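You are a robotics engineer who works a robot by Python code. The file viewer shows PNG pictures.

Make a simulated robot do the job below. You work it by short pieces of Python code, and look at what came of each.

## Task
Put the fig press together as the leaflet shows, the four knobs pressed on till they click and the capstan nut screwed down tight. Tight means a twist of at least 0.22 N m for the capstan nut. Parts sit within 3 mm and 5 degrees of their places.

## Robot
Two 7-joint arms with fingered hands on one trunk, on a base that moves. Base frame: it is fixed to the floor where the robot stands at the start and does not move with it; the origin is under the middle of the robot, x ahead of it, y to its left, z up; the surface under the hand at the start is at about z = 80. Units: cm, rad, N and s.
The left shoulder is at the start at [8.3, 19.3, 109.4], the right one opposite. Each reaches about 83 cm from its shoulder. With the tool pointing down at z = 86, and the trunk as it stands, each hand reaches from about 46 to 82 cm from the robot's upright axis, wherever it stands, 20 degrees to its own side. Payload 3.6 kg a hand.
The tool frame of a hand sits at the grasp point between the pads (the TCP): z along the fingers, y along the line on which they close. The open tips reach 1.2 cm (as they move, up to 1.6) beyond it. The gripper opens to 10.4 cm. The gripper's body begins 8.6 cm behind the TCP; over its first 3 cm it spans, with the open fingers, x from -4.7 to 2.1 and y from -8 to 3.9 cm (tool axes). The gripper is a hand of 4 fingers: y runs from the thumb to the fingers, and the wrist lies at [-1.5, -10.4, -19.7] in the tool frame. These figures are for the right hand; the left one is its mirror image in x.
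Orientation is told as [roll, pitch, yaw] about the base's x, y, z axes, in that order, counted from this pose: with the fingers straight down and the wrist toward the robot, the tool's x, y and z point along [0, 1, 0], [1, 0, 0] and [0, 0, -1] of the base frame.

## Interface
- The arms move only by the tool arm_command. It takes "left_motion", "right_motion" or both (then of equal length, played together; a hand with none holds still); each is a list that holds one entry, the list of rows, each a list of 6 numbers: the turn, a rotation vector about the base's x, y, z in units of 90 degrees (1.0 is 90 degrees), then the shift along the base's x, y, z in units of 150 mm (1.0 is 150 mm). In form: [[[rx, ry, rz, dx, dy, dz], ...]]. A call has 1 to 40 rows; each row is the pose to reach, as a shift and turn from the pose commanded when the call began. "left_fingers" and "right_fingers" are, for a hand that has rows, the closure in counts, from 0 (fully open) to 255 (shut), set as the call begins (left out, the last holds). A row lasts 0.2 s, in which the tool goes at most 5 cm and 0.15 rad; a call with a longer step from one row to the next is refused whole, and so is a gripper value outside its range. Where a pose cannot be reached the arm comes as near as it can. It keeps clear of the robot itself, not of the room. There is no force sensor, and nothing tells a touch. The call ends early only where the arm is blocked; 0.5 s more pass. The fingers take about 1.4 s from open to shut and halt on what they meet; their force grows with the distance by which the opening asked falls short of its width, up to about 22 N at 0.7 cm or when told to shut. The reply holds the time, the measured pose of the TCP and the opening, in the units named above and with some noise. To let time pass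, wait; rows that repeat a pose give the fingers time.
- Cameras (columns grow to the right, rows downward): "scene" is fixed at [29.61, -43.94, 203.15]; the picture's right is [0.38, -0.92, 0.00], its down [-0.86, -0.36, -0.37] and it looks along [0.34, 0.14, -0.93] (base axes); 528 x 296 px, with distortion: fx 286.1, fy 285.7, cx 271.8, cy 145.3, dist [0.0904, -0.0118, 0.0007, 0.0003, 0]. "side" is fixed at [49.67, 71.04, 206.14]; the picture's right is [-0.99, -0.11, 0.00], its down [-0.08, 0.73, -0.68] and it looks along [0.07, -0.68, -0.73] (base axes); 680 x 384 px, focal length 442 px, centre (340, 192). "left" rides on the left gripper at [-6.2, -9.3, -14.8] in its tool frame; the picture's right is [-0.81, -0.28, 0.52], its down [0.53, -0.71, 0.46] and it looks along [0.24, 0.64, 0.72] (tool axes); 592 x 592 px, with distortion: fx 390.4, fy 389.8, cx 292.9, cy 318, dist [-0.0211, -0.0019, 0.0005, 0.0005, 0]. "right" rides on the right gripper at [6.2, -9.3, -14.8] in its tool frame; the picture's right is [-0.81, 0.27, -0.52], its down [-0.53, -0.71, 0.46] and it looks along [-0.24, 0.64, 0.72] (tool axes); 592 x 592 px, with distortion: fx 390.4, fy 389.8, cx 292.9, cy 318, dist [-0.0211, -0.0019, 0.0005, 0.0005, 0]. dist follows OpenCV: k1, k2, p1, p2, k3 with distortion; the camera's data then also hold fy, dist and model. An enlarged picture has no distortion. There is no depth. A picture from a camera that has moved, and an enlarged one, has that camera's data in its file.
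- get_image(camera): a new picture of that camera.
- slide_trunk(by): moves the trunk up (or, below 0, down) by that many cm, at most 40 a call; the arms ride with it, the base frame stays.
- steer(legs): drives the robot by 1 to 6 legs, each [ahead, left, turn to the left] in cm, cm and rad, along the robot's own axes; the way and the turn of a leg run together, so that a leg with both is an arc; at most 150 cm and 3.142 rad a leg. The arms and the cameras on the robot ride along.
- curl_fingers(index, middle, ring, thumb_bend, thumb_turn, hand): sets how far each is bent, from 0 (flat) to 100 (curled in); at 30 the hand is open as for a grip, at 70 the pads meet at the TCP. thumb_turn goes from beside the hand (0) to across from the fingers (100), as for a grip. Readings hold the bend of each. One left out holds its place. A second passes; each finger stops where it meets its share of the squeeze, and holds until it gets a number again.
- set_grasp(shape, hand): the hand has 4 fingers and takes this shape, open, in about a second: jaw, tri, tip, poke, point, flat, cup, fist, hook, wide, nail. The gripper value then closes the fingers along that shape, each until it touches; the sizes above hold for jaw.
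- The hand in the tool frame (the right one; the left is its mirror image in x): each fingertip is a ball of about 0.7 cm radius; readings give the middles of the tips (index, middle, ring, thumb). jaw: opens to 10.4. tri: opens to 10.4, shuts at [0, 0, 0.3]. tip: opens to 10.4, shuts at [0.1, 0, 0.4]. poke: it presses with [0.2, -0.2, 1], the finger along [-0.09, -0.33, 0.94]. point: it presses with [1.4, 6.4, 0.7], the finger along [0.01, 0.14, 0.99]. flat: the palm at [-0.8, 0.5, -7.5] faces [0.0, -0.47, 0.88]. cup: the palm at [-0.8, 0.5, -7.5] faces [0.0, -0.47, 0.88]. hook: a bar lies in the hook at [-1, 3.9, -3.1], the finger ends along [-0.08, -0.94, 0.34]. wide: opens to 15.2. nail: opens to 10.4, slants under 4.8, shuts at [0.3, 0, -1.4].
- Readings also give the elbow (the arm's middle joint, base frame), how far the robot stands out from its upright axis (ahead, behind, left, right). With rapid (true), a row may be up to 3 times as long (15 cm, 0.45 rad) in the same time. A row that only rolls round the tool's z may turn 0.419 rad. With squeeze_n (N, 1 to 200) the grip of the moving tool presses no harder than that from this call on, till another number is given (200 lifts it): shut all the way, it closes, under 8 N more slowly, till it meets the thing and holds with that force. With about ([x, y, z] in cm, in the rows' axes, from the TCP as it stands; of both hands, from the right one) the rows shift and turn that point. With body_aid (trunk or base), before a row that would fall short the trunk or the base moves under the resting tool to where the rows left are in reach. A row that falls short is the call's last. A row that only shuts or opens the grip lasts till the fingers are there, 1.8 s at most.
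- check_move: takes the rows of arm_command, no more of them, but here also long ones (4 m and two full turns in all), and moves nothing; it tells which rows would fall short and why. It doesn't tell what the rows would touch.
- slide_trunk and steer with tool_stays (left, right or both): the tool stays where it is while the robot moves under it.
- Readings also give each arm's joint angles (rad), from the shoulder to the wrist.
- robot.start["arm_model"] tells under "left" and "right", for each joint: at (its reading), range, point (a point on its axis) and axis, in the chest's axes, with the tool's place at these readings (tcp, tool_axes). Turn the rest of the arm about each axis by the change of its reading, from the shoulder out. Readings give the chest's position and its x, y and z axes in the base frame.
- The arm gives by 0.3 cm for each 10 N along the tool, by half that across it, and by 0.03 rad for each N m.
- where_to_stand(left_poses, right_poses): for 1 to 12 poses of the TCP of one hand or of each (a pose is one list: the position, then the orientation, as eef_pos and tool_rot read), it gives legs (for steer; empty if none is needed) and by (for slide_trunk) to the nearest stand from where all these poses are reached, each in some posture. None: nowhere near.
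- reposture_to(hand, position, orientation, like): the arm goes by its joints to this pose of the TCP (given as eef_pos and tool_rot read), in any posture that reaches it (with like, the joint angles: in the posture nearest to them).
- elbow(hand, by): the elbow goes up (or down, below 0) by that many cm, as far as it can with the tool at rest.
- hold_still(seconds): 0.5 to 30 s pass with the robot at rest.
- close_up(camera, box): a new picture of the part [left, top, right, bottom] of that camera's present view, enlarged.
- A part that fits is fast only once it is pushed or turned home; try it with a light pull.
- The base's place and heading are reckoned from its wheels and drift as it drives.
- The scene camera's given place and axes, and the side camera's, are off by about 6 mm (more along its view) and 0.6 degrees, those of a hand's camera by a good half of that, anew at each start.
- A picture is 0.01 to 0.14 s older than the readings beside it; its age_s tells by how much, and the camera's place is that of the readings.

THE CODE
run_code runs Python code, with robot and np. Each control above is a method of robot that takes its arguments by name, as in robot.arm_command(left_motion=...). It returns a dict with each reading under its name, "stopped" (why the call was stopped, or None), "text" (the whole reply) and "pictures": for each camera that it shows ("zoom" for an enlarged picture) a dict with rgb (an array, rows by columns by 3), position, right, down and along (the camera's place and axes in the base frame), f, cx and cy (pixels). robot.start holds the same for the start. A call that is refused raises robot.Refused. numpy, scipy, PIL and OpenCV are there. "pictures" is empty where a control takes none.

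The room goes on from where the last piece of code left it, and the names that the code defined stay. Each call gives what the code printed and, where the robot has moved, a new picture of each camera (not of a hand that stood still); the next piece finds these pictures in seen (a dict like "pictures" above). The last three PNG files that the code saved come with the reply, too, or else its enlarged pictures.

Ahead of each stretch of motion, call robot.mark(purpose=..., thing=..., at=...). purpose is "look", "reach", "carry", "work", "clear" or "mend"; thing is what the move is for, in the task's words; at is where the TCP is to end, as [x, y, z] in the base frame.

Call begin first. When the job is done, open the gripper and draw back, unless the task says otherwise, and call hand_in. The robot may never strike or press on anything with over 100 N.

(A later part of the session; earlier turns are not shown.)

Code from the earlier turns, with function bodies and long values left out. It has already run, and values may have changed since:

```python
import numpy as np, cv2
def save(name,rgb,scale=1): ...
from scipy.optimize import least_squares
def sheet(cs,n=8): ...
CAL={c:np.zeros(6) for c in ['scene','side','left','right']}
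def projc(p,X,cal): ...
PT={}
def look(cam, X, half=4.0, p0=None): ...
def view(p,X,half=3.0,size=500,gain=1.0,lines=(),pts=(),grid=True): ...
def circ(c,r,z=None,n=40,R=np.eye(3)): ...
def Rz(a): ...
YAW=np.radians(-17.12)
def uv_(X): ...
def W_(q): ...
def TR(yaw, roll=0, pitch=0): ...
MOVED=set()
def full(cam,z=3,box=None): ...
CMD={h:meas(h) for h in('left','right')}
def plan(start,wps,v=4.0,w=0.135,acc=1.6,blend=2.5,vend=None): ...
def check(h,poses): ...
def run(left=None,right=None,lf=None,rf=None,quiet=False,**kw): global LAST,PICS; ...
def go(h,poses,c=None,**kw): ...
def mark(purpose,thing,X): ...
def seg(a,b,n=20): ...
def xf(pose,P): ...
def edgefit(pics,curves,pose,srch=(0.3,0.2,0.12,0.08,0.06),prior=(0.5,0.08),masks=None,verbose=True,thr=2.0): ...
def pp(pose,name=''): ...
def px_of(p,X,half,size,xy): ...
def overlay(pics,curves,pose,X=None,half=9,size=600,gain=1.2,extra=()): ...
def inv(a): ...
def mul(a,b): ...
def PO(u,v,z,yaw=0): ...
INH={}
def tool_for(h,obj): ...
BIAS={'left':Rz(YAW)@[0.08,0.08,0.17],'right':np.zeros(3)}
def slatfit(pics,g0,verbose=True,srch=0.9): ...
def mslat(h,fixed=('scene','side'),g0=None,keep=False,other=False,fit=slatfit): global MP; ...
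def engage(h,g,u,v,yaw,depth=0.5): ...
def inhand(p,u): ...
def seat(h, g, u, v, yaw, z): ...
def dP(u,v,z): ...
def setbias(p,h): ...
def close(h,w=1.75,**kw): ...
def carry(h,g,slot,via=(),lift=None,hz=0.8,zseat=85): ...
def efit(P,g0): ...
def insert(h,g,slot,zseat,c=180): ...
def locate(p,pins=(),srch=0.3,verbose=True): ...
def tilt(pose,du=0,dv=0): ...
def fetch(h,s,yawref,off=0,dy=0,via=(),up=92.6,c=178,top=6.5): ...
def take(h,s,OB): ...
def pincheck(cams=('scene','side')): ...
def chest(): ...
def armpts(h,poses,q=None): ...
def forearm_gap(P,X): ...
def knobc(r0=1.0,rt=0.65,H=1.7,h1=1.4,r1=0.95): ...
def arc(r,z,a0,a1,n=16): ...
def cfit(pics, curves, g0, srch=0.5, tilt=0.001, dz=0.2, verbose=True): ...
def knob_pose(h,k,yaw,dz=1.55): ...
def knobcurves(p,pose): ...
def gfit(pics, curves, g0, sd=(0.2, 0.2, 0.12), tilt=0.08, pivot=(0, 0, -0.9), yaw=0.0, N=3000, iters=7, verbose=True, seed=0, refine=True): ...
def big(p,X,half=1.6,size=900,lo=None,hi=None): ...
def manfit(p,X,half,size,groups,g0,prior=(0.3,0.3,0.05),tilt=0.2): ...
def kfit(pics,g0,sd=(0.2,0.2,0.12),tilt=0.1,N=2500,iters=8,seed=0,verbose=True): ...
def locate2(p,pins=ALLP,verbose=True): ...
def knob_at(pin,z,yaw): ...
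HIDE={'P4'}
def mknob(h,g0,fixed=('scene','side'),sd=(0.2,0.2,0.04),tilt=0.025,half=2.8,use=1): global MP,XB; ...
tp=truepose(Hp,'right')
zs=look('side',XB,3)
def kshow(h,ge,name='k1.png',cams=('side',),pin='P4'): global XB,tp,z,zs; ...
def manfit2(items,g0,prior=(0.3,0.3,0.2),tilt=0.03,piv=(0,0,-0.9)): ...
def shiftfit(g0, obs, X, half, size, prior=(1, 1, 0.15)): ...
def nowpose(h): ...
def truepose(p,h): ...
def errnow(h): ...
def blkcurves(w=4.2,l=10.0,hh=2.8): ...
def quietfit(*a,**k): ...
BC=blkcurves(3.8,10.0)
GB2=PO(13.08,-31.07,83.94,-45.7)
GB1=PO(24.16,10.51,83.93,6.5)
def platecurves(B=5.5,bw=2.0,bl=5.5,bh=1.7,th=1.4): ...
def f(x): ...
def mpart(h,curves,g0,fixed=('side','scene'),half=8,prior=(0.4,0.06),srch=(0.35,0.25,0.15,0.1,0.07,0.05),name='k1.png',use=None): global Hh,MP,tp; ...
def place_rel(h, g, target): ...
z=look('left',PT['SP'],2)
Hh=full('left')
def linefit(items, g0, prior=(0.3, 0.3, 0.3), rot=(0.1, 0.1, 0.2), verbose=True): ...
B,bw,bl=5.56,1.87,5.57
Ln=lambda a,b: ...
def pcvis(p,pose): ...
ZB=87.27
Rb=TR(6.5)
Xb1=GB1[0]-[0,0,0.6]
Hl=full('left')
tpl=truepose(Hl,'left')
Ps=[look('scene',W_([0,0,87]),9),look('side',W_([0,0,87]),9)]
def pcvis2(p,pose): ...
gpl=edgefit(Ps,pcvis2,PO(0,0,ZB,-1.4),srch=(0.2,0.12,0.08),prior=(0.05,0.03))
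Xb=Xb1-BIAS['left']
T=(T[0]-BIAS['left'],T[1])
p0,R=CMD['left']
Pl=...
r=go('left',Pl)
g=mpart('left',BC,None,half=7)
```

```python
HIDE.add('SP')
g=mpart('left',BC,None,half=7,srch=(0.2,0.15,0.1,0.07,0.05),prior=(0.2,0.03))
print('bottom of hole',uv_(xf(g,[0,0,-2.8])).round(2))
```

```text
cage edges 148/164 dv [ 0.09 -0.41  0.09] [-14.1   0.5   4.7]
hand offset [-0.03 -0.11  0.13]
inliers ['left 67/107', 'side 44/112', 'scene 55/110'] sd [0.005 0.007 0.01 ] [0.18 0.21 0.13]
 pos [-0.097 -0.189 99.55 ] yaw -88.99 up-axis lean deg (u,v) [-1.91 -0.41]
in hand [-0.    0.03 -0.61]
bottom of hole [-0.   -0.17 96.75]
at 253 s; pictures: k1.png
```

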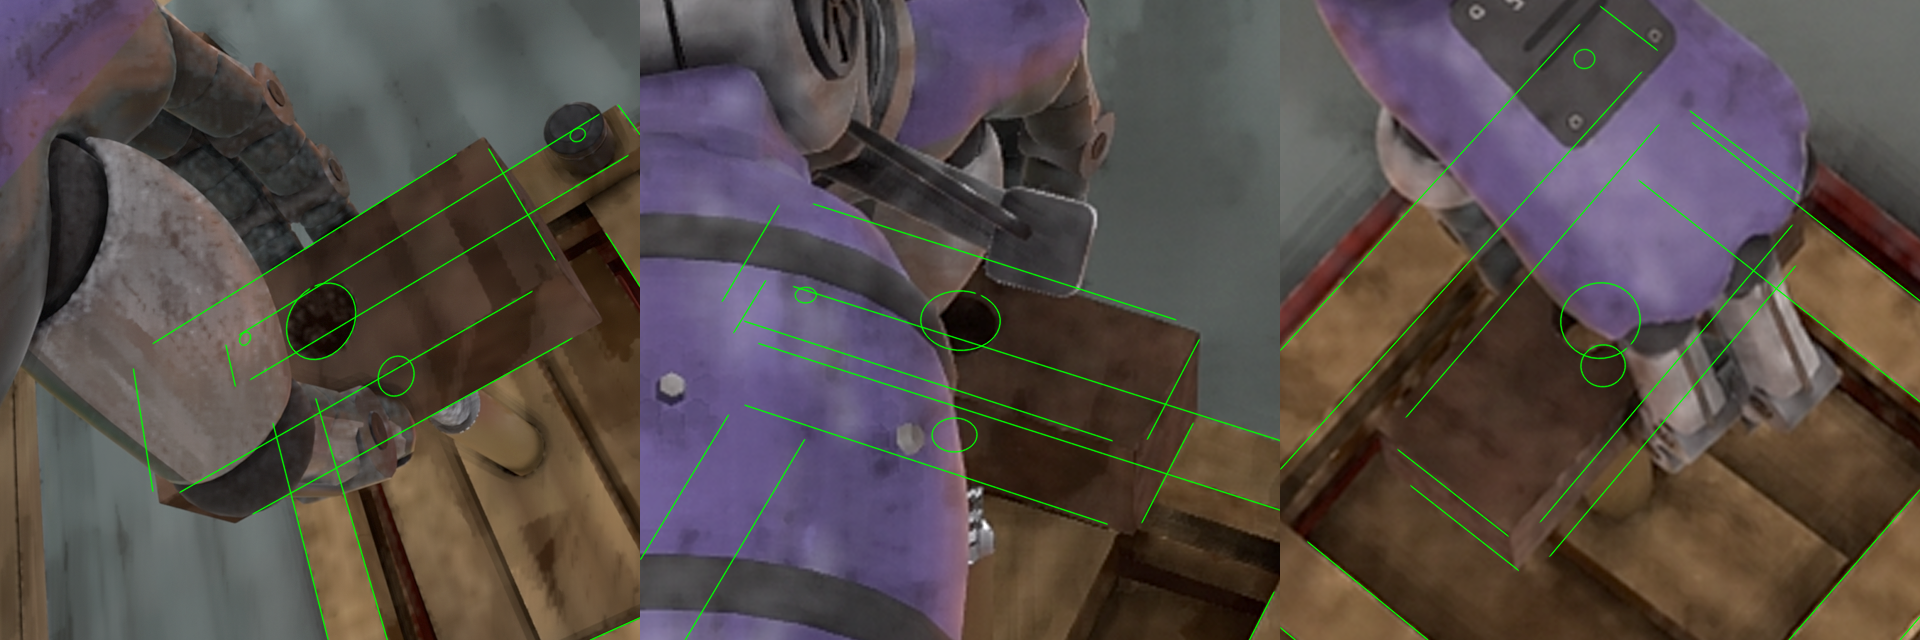

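```python
p0,R=CMD['left']
p1=p0+dP(0,0.09,-0.6); p2=p0+dP(0,0.09,-4.1)
mark('carry','dark block',p0+dP(0,0,-9.5))
r=go('left',plan(CMD['left'],[(p1,R,0.6,0.3),(p2,R,0.9)])); errnow('left')
HIDE.discard('SP')
g=mpart('left',BC,None,half=7,srch=(0.2,0.15,0.1,0.07,0.05),prior=(0.2,0.03))
print('bottom of hole',uv_(xf(g,[0,0,-2.8])).round(2))
def spview(h,g,cams=('side','scene'),r=0.88):
    global z,zs
    z=look(h,PT['SP'],2); z['dv']=Hh.get('dv',0); zs=[look(c,PT['SP'],2) for c in cams]
    L=[circ(PT['SP'],0.5),xf(g,circ([0,0,0],r))]
    save('k2.png',np.hstack([view(p,PT['SP'],1.6,640,1.8,grid=False,lines=L) for p in[z]+zs]))
spview('left',g)
```

```text
left n=5 t=254.9 pos(press) [-0.    0.23 94.82] err [0.07 0.18 0.11] rot err mrad [0. 2. 1.] w 3.05 q [ 1.52  0.6  -1.18  1.82  1.51 -1.19 -0.49]
NOTE ["left joints allow a turn about the tool's z of: [2.793, -2.967]"]
left err now [ 0.14  0.04 -0.01]
cage edges 147/166 dv [ 0.1  -0.26 -0.04] [-5.6  0.4  3.2]
hand offset [-0.03 -0.01  0.06]
inliers ['left 61/110', 'side 44/103', 'scene 63/113'] sd [0.006 0.007 0.011] [0.16 0.18 0.12]
 pos [ 0.069  0.05  95.33 ] yaw -90.91 up-axis lean deg (u,v) [-0.5  -1.23]
in hand [ 0.17 -0.02 -0.55]
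bottom of hole [ 0.09  0.11 92.53]
at 255 s; pictures: scene, left, side, k1.png, k2.png
```

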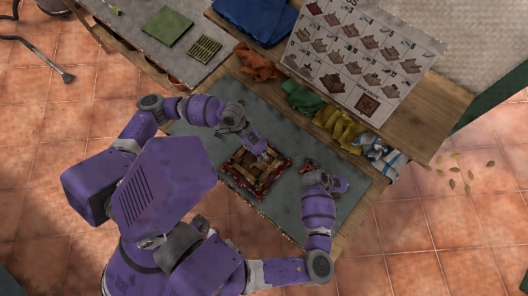

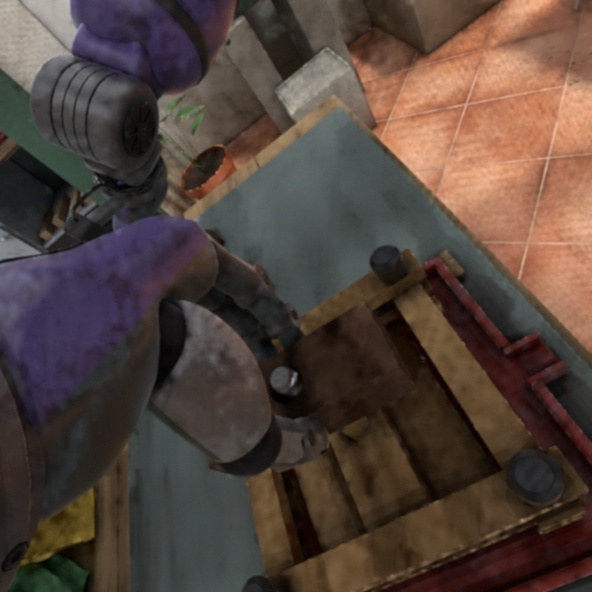

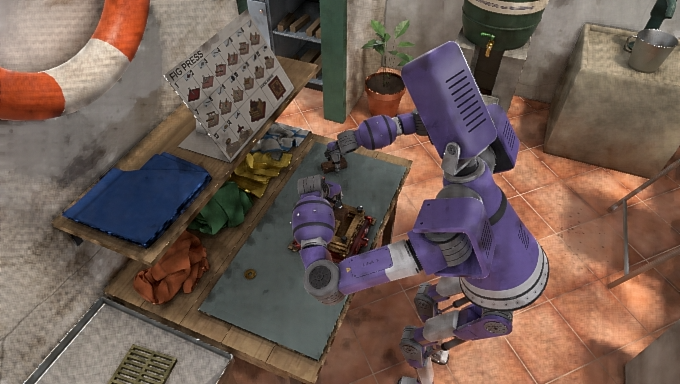

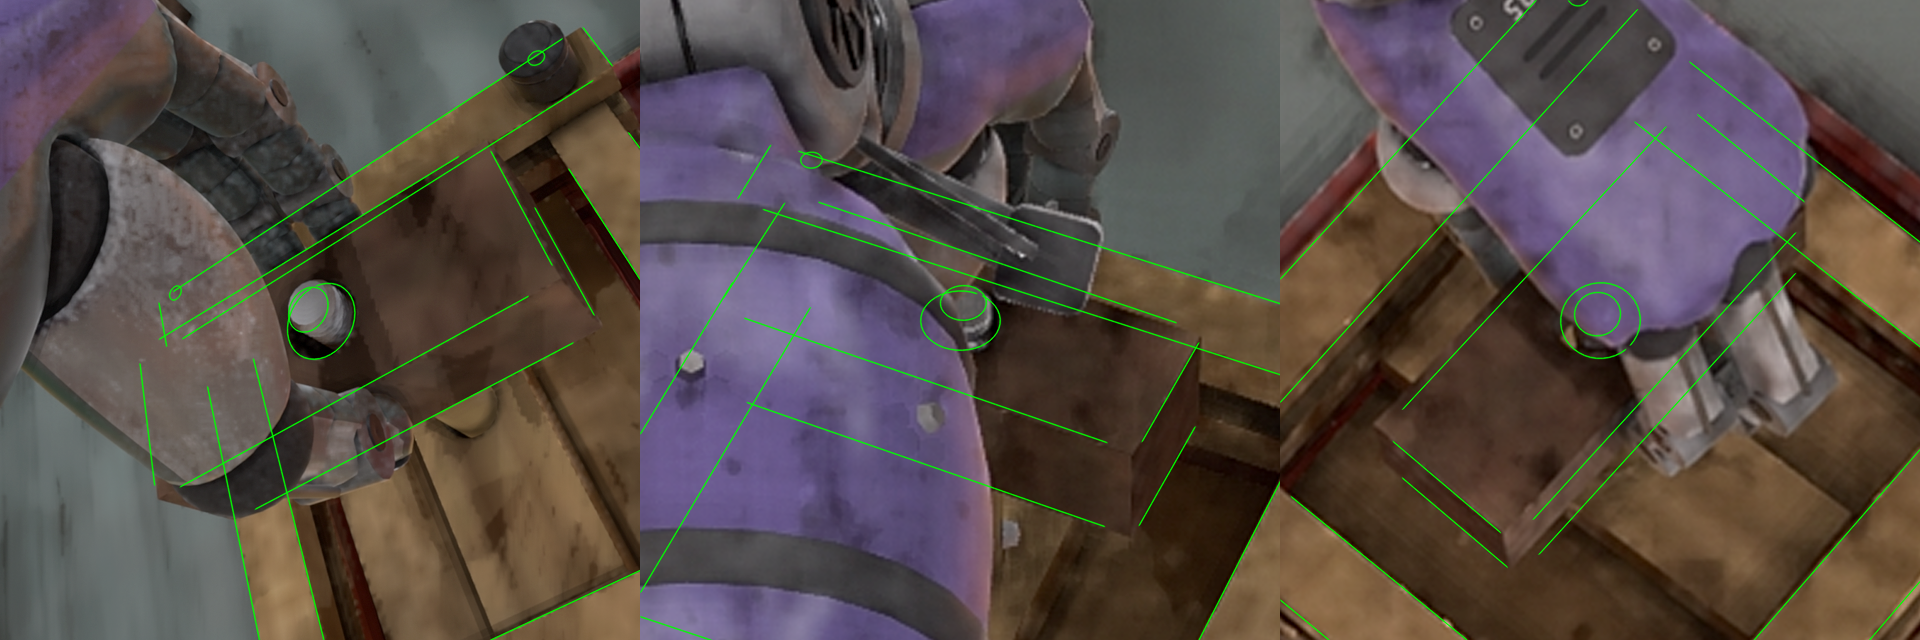

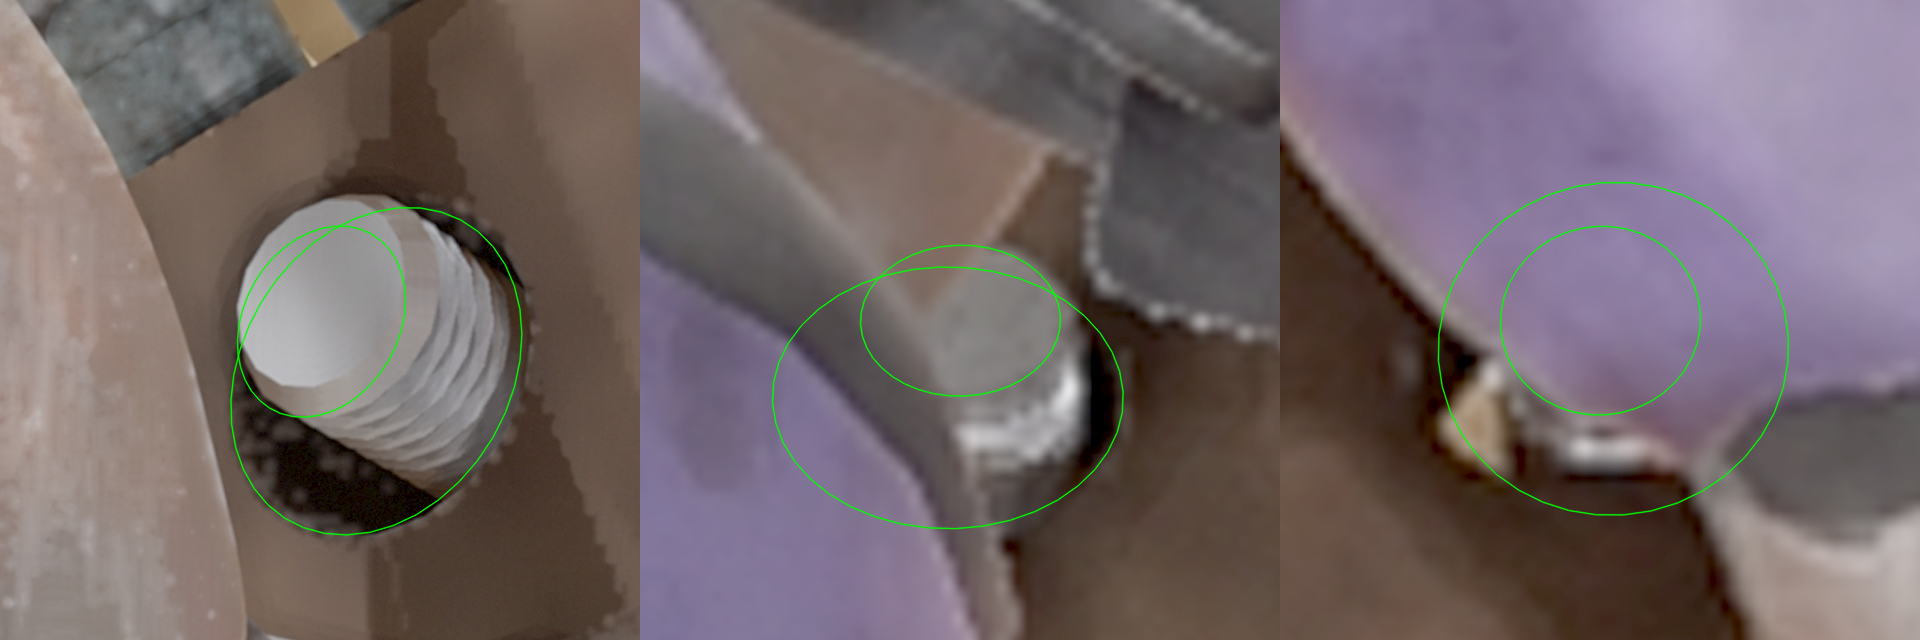

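```python
def spfix(p,pics,X,half,size,q):
    # shift the camera so that the spindle's top is seen at pixel q of the shown tile
    U=np.array(px_of(p,X,half,size,q)); d0=np.array(p.get('dv',np.zeros(6)))+np.zeros(6); cal=CAL[p['cam']]
    s=least_squares(lambda x:np.r_[(projc(p,PT['SP'][None],cal+d0+np.r_[x,0,0,0])[0]-U)/0.5,x/0.3],np.zeros(3))
    for a in pics: a['dv']=d0+np.r_[s.x,0,0,0]
    print('camera shift',s.x.round(2))
spfix(z,[z,Hh],PT['SP'],1.6,640,(320,291))
XV=W_([-2,0,94.5])
save('k1.png',view(Hh,XV,5,1100,2.0,grid=False))
save('k2.png',np.hstack([view(p,XV,5,900,2.0,grid=False) for p in MP[1:]]))
```

```text
camera shift [ 0.    0.14 -0.02]
at 255 s; pictures: k1.png, k2.png
```

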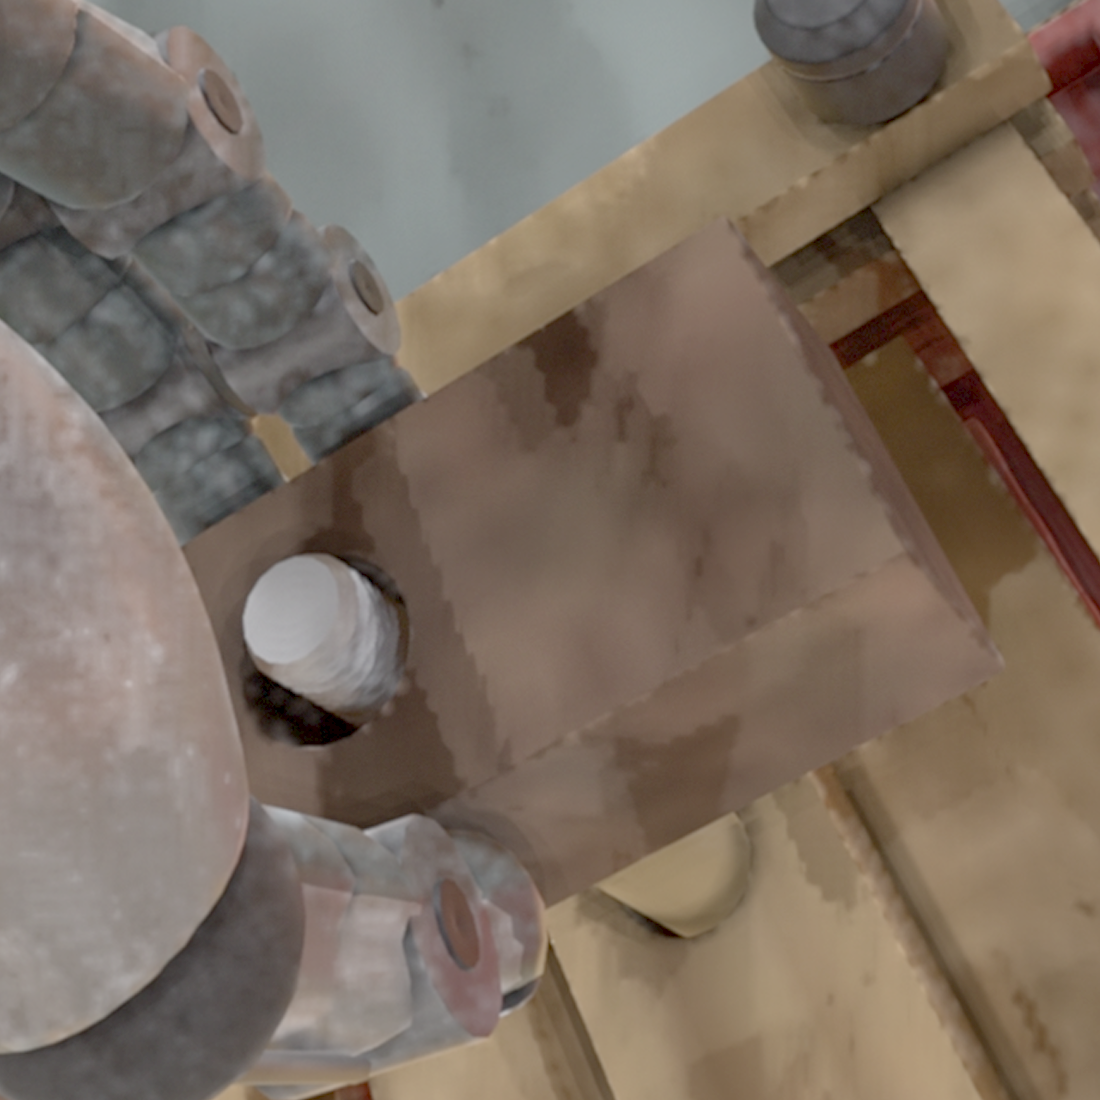

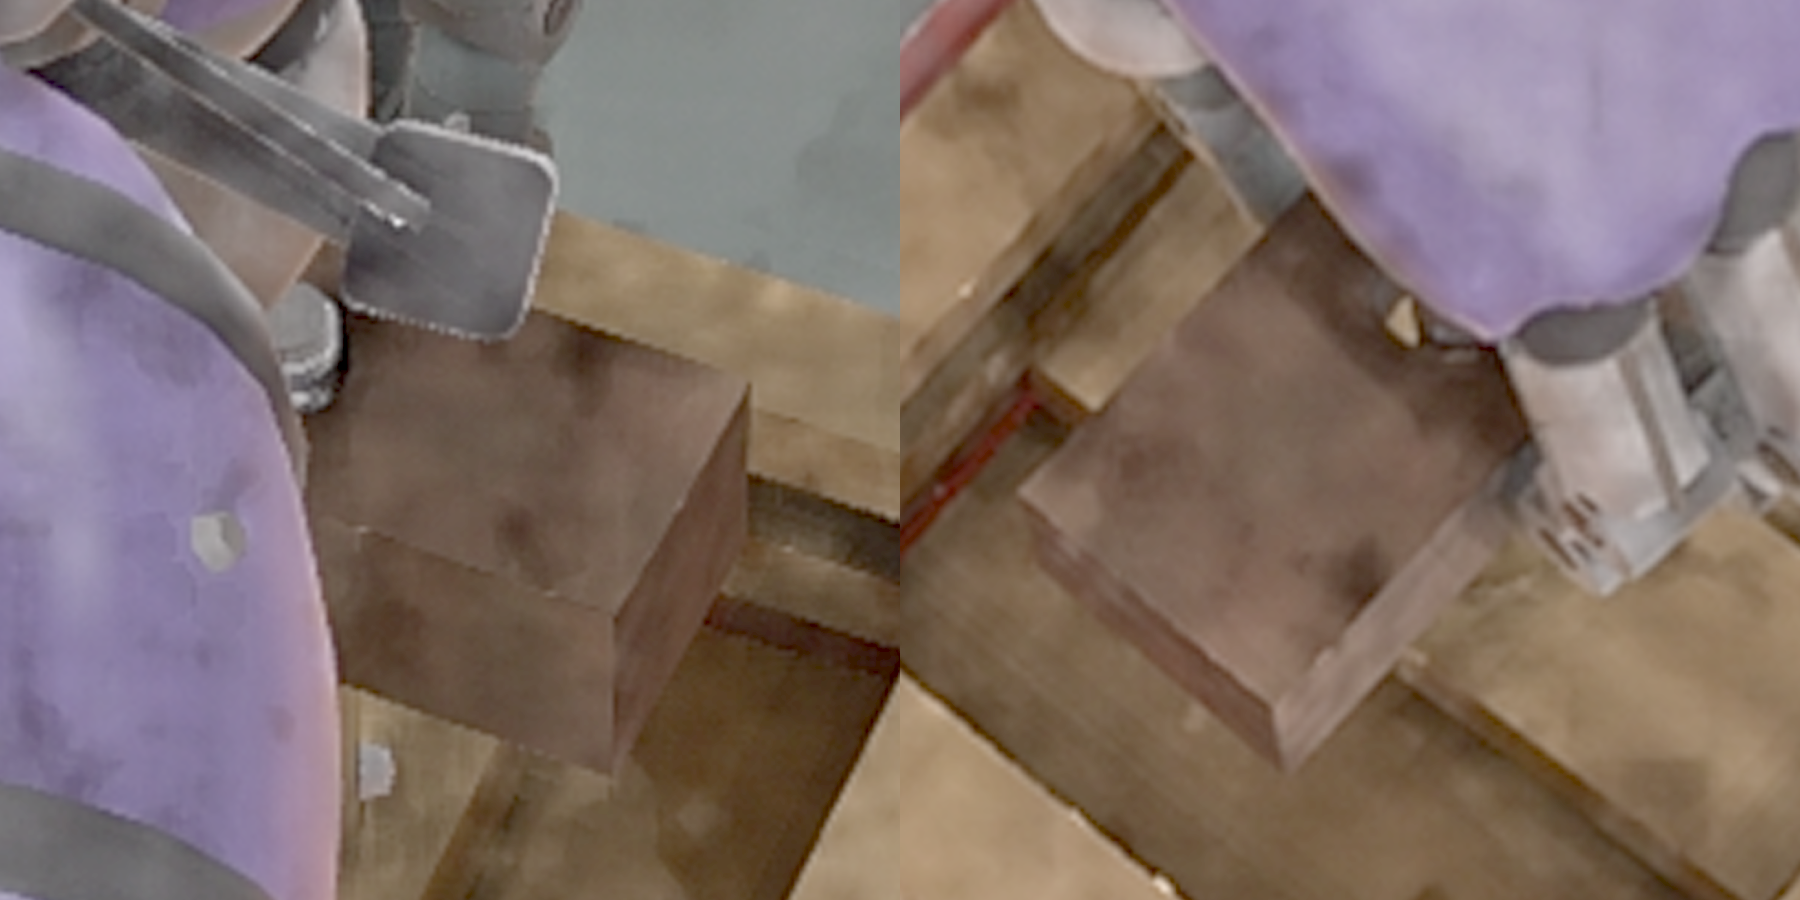

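```python
a,b,hh=1.9,5.0,2.8
items=[(Hh,XV,5,1100,0.02,[([a,-b,0],[(724,216)]),([-a,-b,0],[(906,554)]),([-a,-b,-hh],[(1003,666)]),(Ln([a,-b,0],[a,b,0]),[(424,398),(187,545)]),(Ln([-a,-b,0],[-a,b,0]),[(470,792)]),(Ln([-a,-b,-hh],[-a,b,-hh]),[(548,908),(810,773)]),(circ([0,0,0],0.9),[(410,625),(400,685),(305,747),(243,690),(350,556)])]),
(MP[1],XV,5,900,0.04,[([a,-b,0],[(750,382)]),([-a,-b,0],[(614,614)]),([-a,-b,-hh],[(612,778)]),([a,-b,-hh],[(746,550)]),(Ln([-a,-b,0],[-a,b,0]),[(360,530)]),(Ln([-a,-b,-hh],[-a,b,-hh]),[(340,685)]),(Ln([a,-b,0],[a,b,0]),[(535,310)])]),
(MP[2],XV,5,900,0.04,[([-a,-b,0],[(118,491)]),([a,-b,0],[(374,706)]),([a,-b,-hh],[(387,771)]),(Ln([-a,-b,0],[-a,b,0]),[(410,192)]),(Ln([a,-b,0],[a,b,0]),[(625,440)])])]
g=linefit(items,PO(0,0,95.4,-90)); print('bottom of hole',uv_(xf(g,[0,0,-2.8])).round(2))
g_=linefit(items[:1],PO(0,0,95.4,-90)); print('bottom of hole',uv_(xf(g_,[0,0,-2.8])).round(2))
g_=linefit(items[1:],PO(0,0,95.4,-90)); print('bottom of hole',uv_(xf(g_,[0,0,-2.8])).round(2))
```

```text
pos [ 0.082  0.217 95.342] yaw -91.38 up-axis lean deg (u,v) [ 0.37 -0.87]
res [ 0.2 -2.2 -0.2 -0.2  3.3  1.4 -0.9 -1.5 -0.2  0.8  0.2  0.1  1.  -1.3 -0.1  1.1  0.3 -0.5 -0.5  1.1 -0.3  1.5  0.5 -1.1  0.6  1.4 -0.5  0.7  0.1  0.5  1.3
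  0.1  3.2  0.7 -1.   0.5  0.6 -0.2  0.2  0.  -0.1]
bottom of hole [ 0.06  0.26 92.54]
 pos [ 0.113  0.159 95.239] yaw -90.92 up-axis lean deg (u,v) [-0.59 -0.69]
res [-0.2 -0.1 -0.  -0.4  0.6  1.4  0.  -1.1 -0.3 -0.2 -0.9 -0.6  0.2 -0.8  0.5  1.4  0.5  0.4 -0.5  0.1 -0.1 -0.1]
bottom of hole [ 0.14  0.19 92.44]
 pos [ 0.077  0.239 95.407] yaw -91.23 up-axis lean deg (u,v) [ 0.11 -1.61]
res [ 0.2 -0.7 -0.3  0.2 -0.8  1.2 -0.2 -0.7 -0.3  1.2 -0.6  0.2 -0.3  0.3  1.1 -0.5  2.2  1.8 -0.3  0.5  0.7  0.   0.3 -0.1 -0.1]
bottom of hole [ 0.07  0.32 92.61]
at 255 s; pictures: none, as the robot has not moved
```

```python
e0=errnow('left')
T1=place_rel('left',g,PO(0,0.03,95.25,-89.5)); T2=place_rel('left',g,PO(0,0.03,94.45,-89.5))
r=go('left',plan(CMD['left'],[(T1[0],T1[1],0.4,0.03),(T2[0],T2[1],0.3)],w=0.3)); errnow('left'); print(r['left_fingertips'])
g=mpart('left',BC,PO(0,0.03,94.45,-89.5),half=7,srch=(0.2,0.15,0.1,0.07,0.05),prior=(0.2,0.03))
print('bottom of hole',uv_(xf(g,[0,0,-2.8])).round(2))
spview('left',g)
```

```text
left err now [ 0.14  0.04 -0.01]
left n=4 t=255.9 pos(press) [-0.18 -0.21 93.88] err [-0.04 -0.05  0.06] rot err mrad [-2.  3.  2.] w 3.05 q [ 1.49  0.61 -1.18  1.84  1.48 -1.15 -0.46]
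NOTE ["left joints allow a turn about the tool's z of: [2.793, -2.967]"]
left err now [0.02 0.   0.2 ]
[[-0.97, 2.24, 0.36], [0.72, 2.24, 0.41], [2.54, -0.44, -6.48], [0.03, -2.33, 0.28]]
cage edges 136/160 dv [ 0.07 -0.16  0.11] [-6.9  0.5  3.3]
hand offset [-0.03 -0.06  0.11]
inliers ['left 38/82', 'side 48/98', 'scene 57/118'] sd [0.005 0.007 0.011] [0.2  0.17 0.12]
 pos [-0.065 -0.035 94.526] yaw -87.88 up-axis lean deg (u,v) [ 0.05 -1.57]
in hand [ 0.11 -0.17 -0.59]
bottom of hole [-0.07  0.04 91.73]
at 256 s; pictures: scene, left, side, k1.png, k2.png
```

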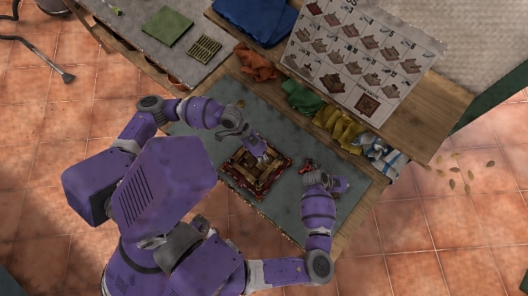

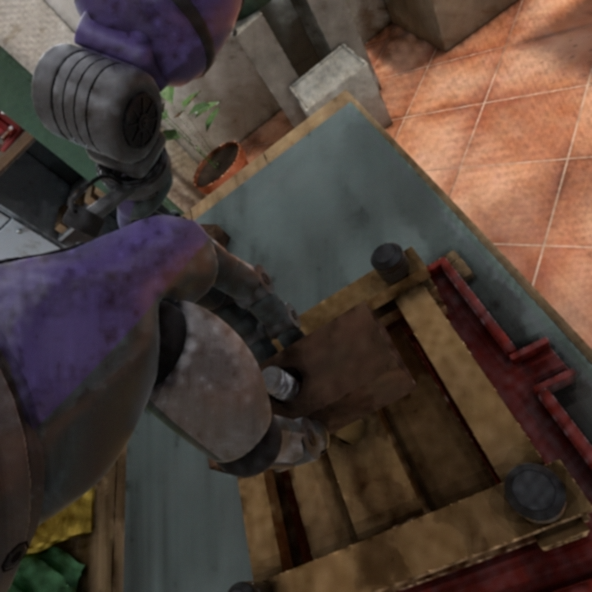

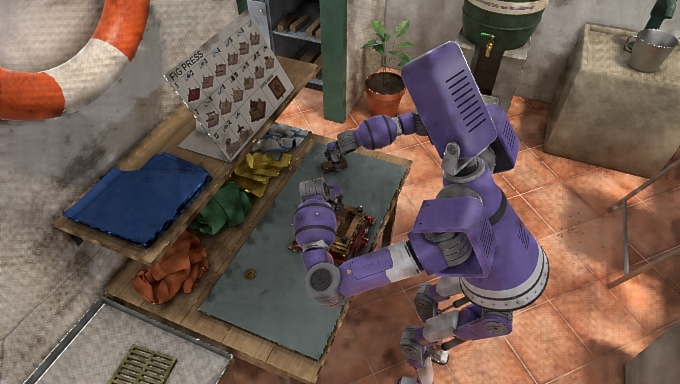

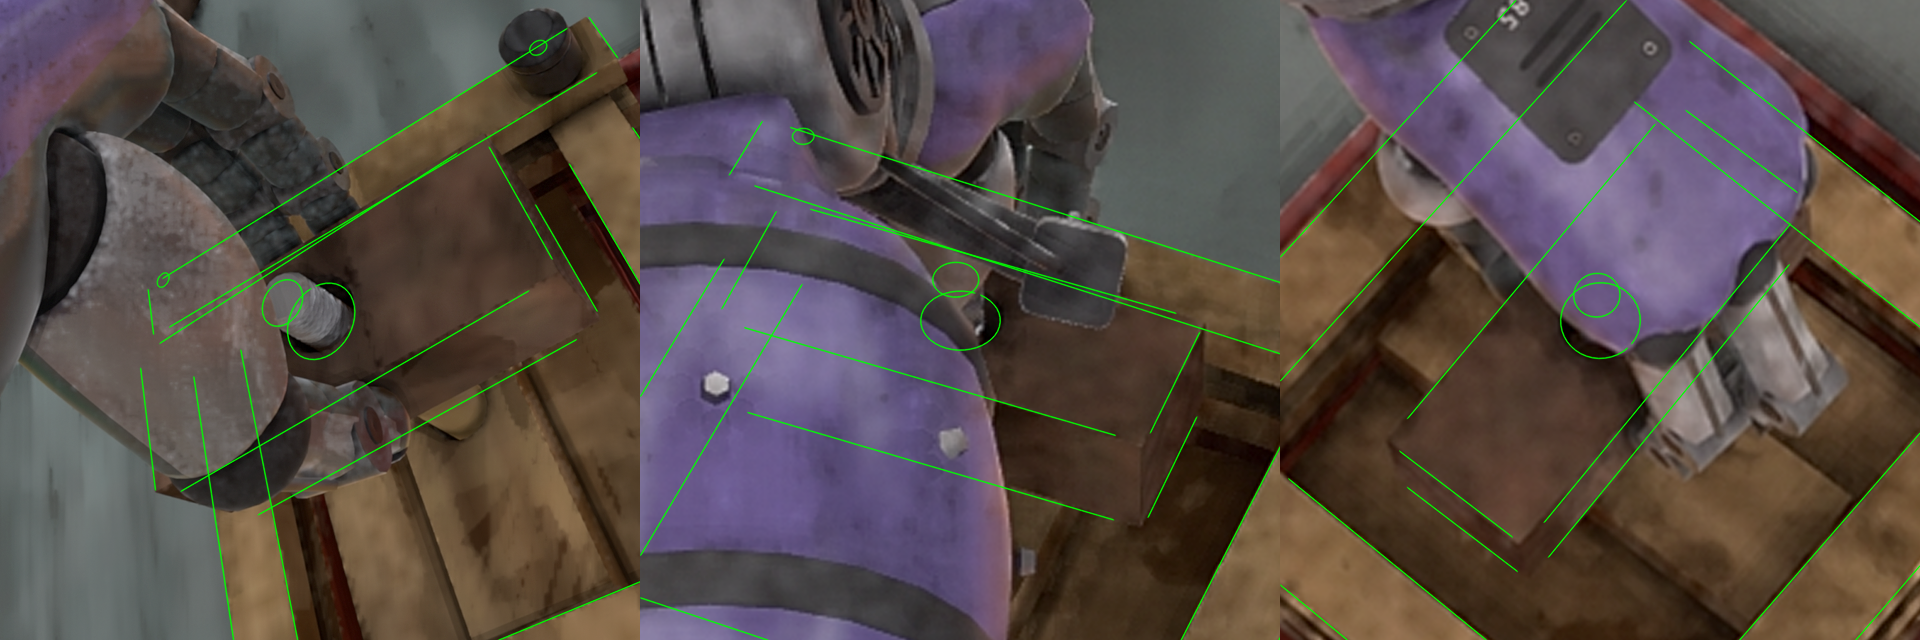

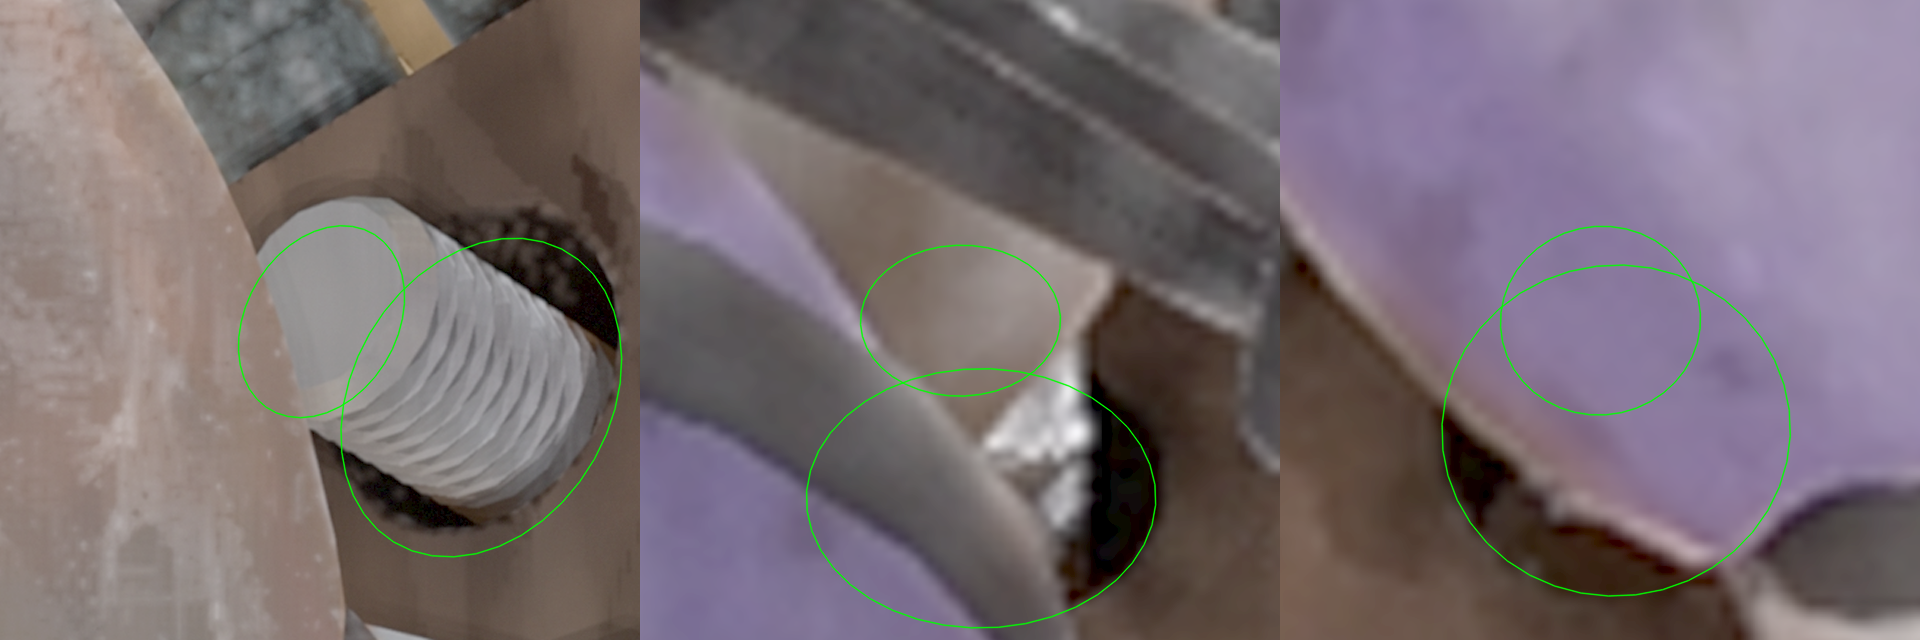

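```python
gh=tilt(PO(-0.04,-0.01,94.53,-88.4),0.0,-1.1); pp(gh)
T1=place_rel('left',gh,PO(0,0.02,93.0,-89.3)); T2=place_rel('left',gh,PO(0,0.02,90.7,-89.3)); T3=place_rel('left',gh,PO(0,0.02,90.0,-89.3))
mark('carry','dark block',T3[0])
r=run(left=plan(CMD['left'],[(T1[0],T1[1],1.0,0.5),(T2[0],T2[1],1.0,0.3),(T3[0],T3[1],0.4)]),right=[CMD['right']],rf=255); errnow('left'); print(r['left_fingertips'],r['right_fingertips'])
HIDE.add('SP')
g=mpart('left',BC,PO(0,0.02,90.07,-89.3),half=7,srch=(0.2,0.15,0.1,0.07,0.05),prior=(0.2,0.03))
```

```text
pos [-0.04 -0.01 94.53] yaw -88.40 up-axis lean deg (u,v) [-0.  -1.1]
left n=6 t=257.6 pos(press) [ 0.06 -0.12 89.46] err [0.16 0.02 0.17] rot err mrad [1. 6. 0.] w 3.03 q [ 1.4   0.6  -1.2   1.78  1.45 -1.08 -0.56]
right n=6 t=257.6 pos(press) [ 13.05 -31.17  83.16] err [ 0.02 -0.07 -0.13] rot err mrad [4. 1. 2.] w 3.07 q [ 1.36  0.82 -1.23  1.53  0.51 -1.38  1.58]
NOTE ["left joints allow a turn about the tool's z of: [2.618, -1.92]", "right joints allow a turn about the tool's z of: [1.396, -2.269]"]
left err now [ 0.16 -0.14  0.15]
[[-0.97, 2.24, 0.36], [0.72, 2.24, 0.41], [2.54, -0.44, -6.48], [0.03, -2.33, 0.28]] [[0.8, 2.3, 0.4], [-0.9, 2.25, 0.38], [-2.6, -0.69, -6.22], [0.01, -2.36, 0.31]]
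cage edges 133/162 dv [ 0.11 -0.13 -0.07] [-8.8  0.1  1.2]
hand offset [ 0.06 -0.03  0.15]
inliers ['left 47/102', 'side 66/114', 'scene 78/117'] sd [0.005 0.007 0.01 ] [0.19 0.15 0.11]
 pos [-0.089  0.005 90.133] yaw -88.92 up-axis lean deg (u,v) [-0.42  1.85]
in hand [-0.04 -0.16 -0.69]
at 258 s; pictures: scene, right, left, side, k1.png
```

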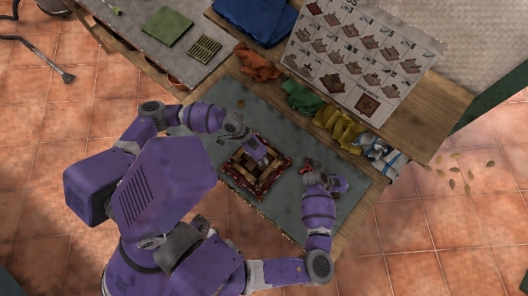

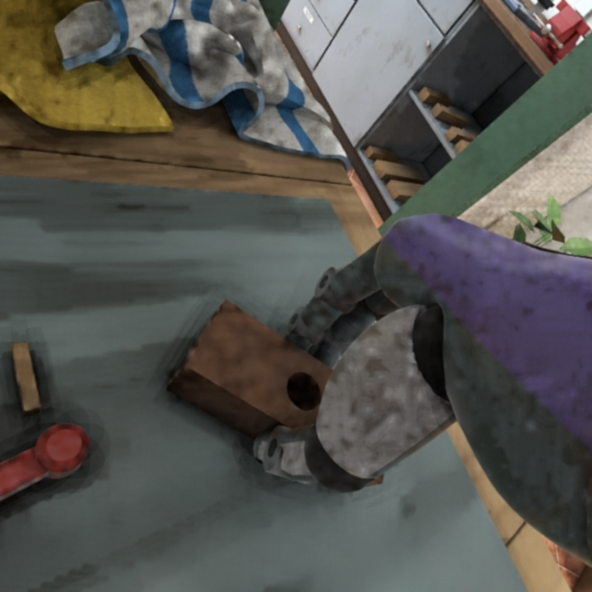

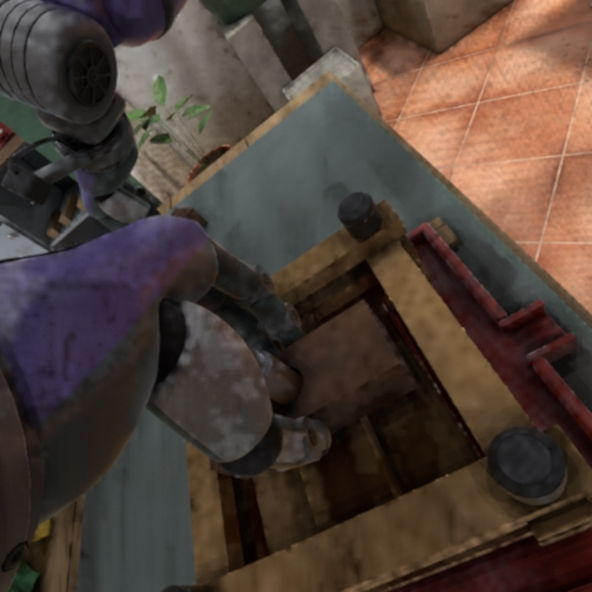

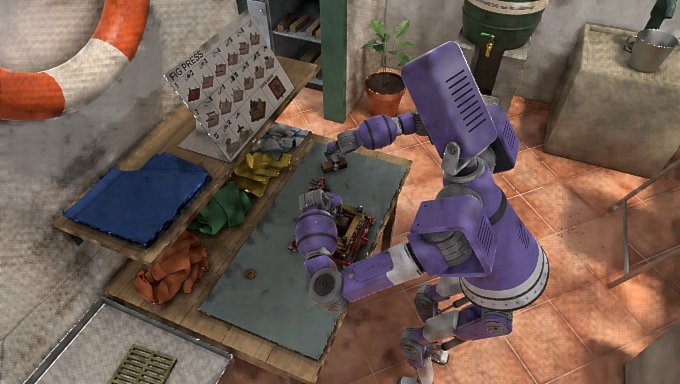

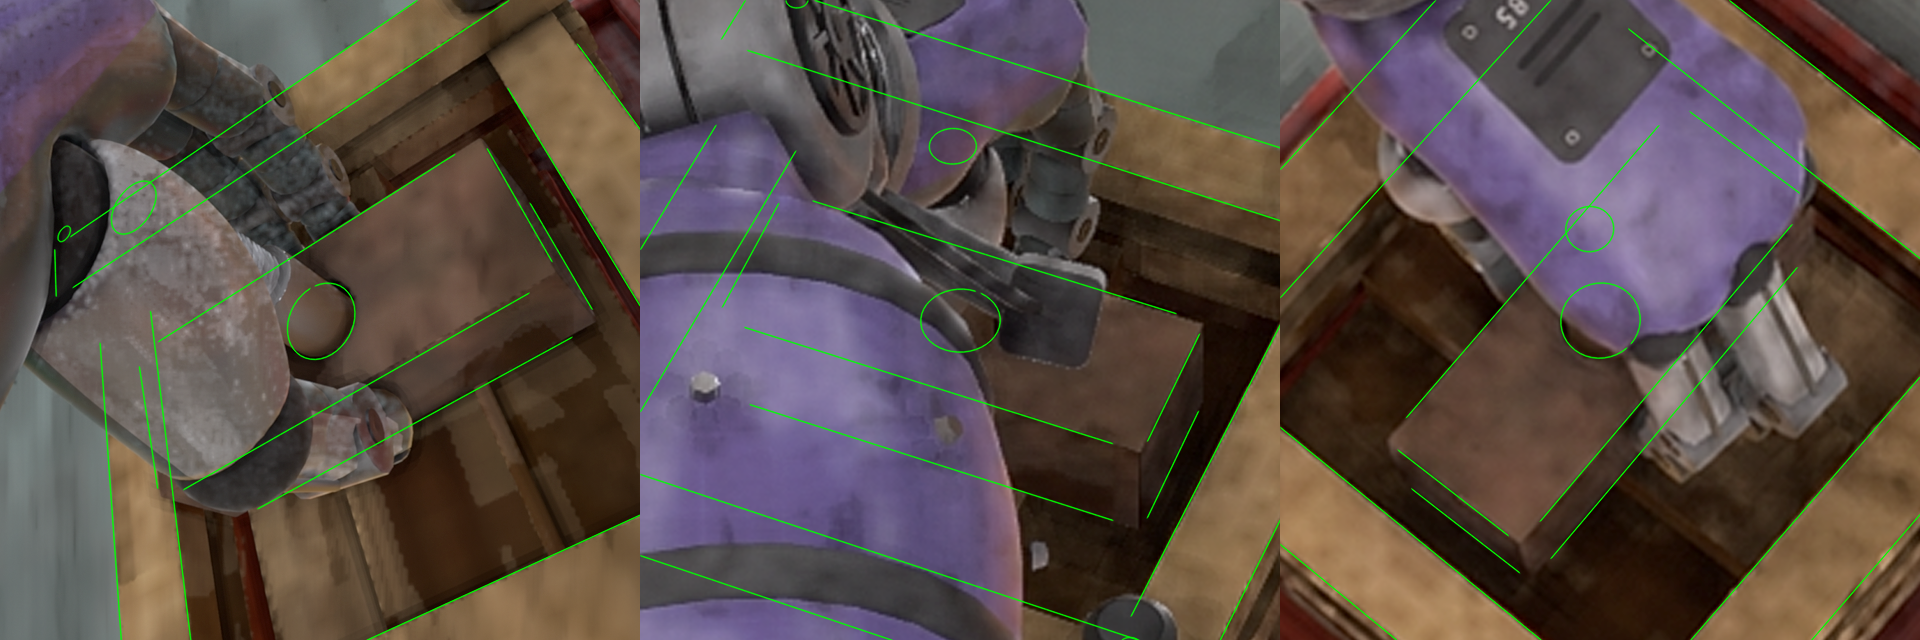

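```python
print(errnow('right'))
MOVED.add('blk2')
g2=mpart('right',BC,GB2,fixed=('side',),half=7,prior=(0.3,0.02),use=[0])
INH['right']=mul(inv(tp),g2)
X=PT['wash']; print(uv_(X))
Ps=[look('scene',X,3),look('side',X,3)]
def wcurves(p,pose): return [circ([0,0,0],2.0,n=60)[:-1],circ([0,0,0],0.68,n=24)[:-1]]
gw=edgefit(Ps,wcurves,(X.copy(),Rz(YAW)),srch=(0.2,0.12,0.08),prior=(0.2,0.005)); pp(gw)
save('k2.png',sheet(overlay(Ps,wcurves,gw,half=3,size=640),2))
```

```text
right err now [ 0.24  0.02 -0.06]
[ 0.237  0.025 -0.06 ]
hand offset [ 0.24  0.02 -0.06]
inliers ['right 83/118'] sd [0.006 0.012 0.017] [0.17 0.18 0.14]
 pos [ 13.089 -30.999  84.025] yaw -47.12 up-axis lean deg (u,v) [ 1.15 -0.45]
in hand [-0.07 -0.18 -0.8 ]
[18.606 25.801 81.473]
inliers ['scene 36/84', 'side 33/78'] sd [0.013 0.011 0.021] [0.26 0.27 0.29]
 pos [18.625 25.777 81.395] yaw 0.00 up-axis lean deg (u,v) [ 0.24 -0.02]
at 258 s; pictures: k1.png, k2.png
```

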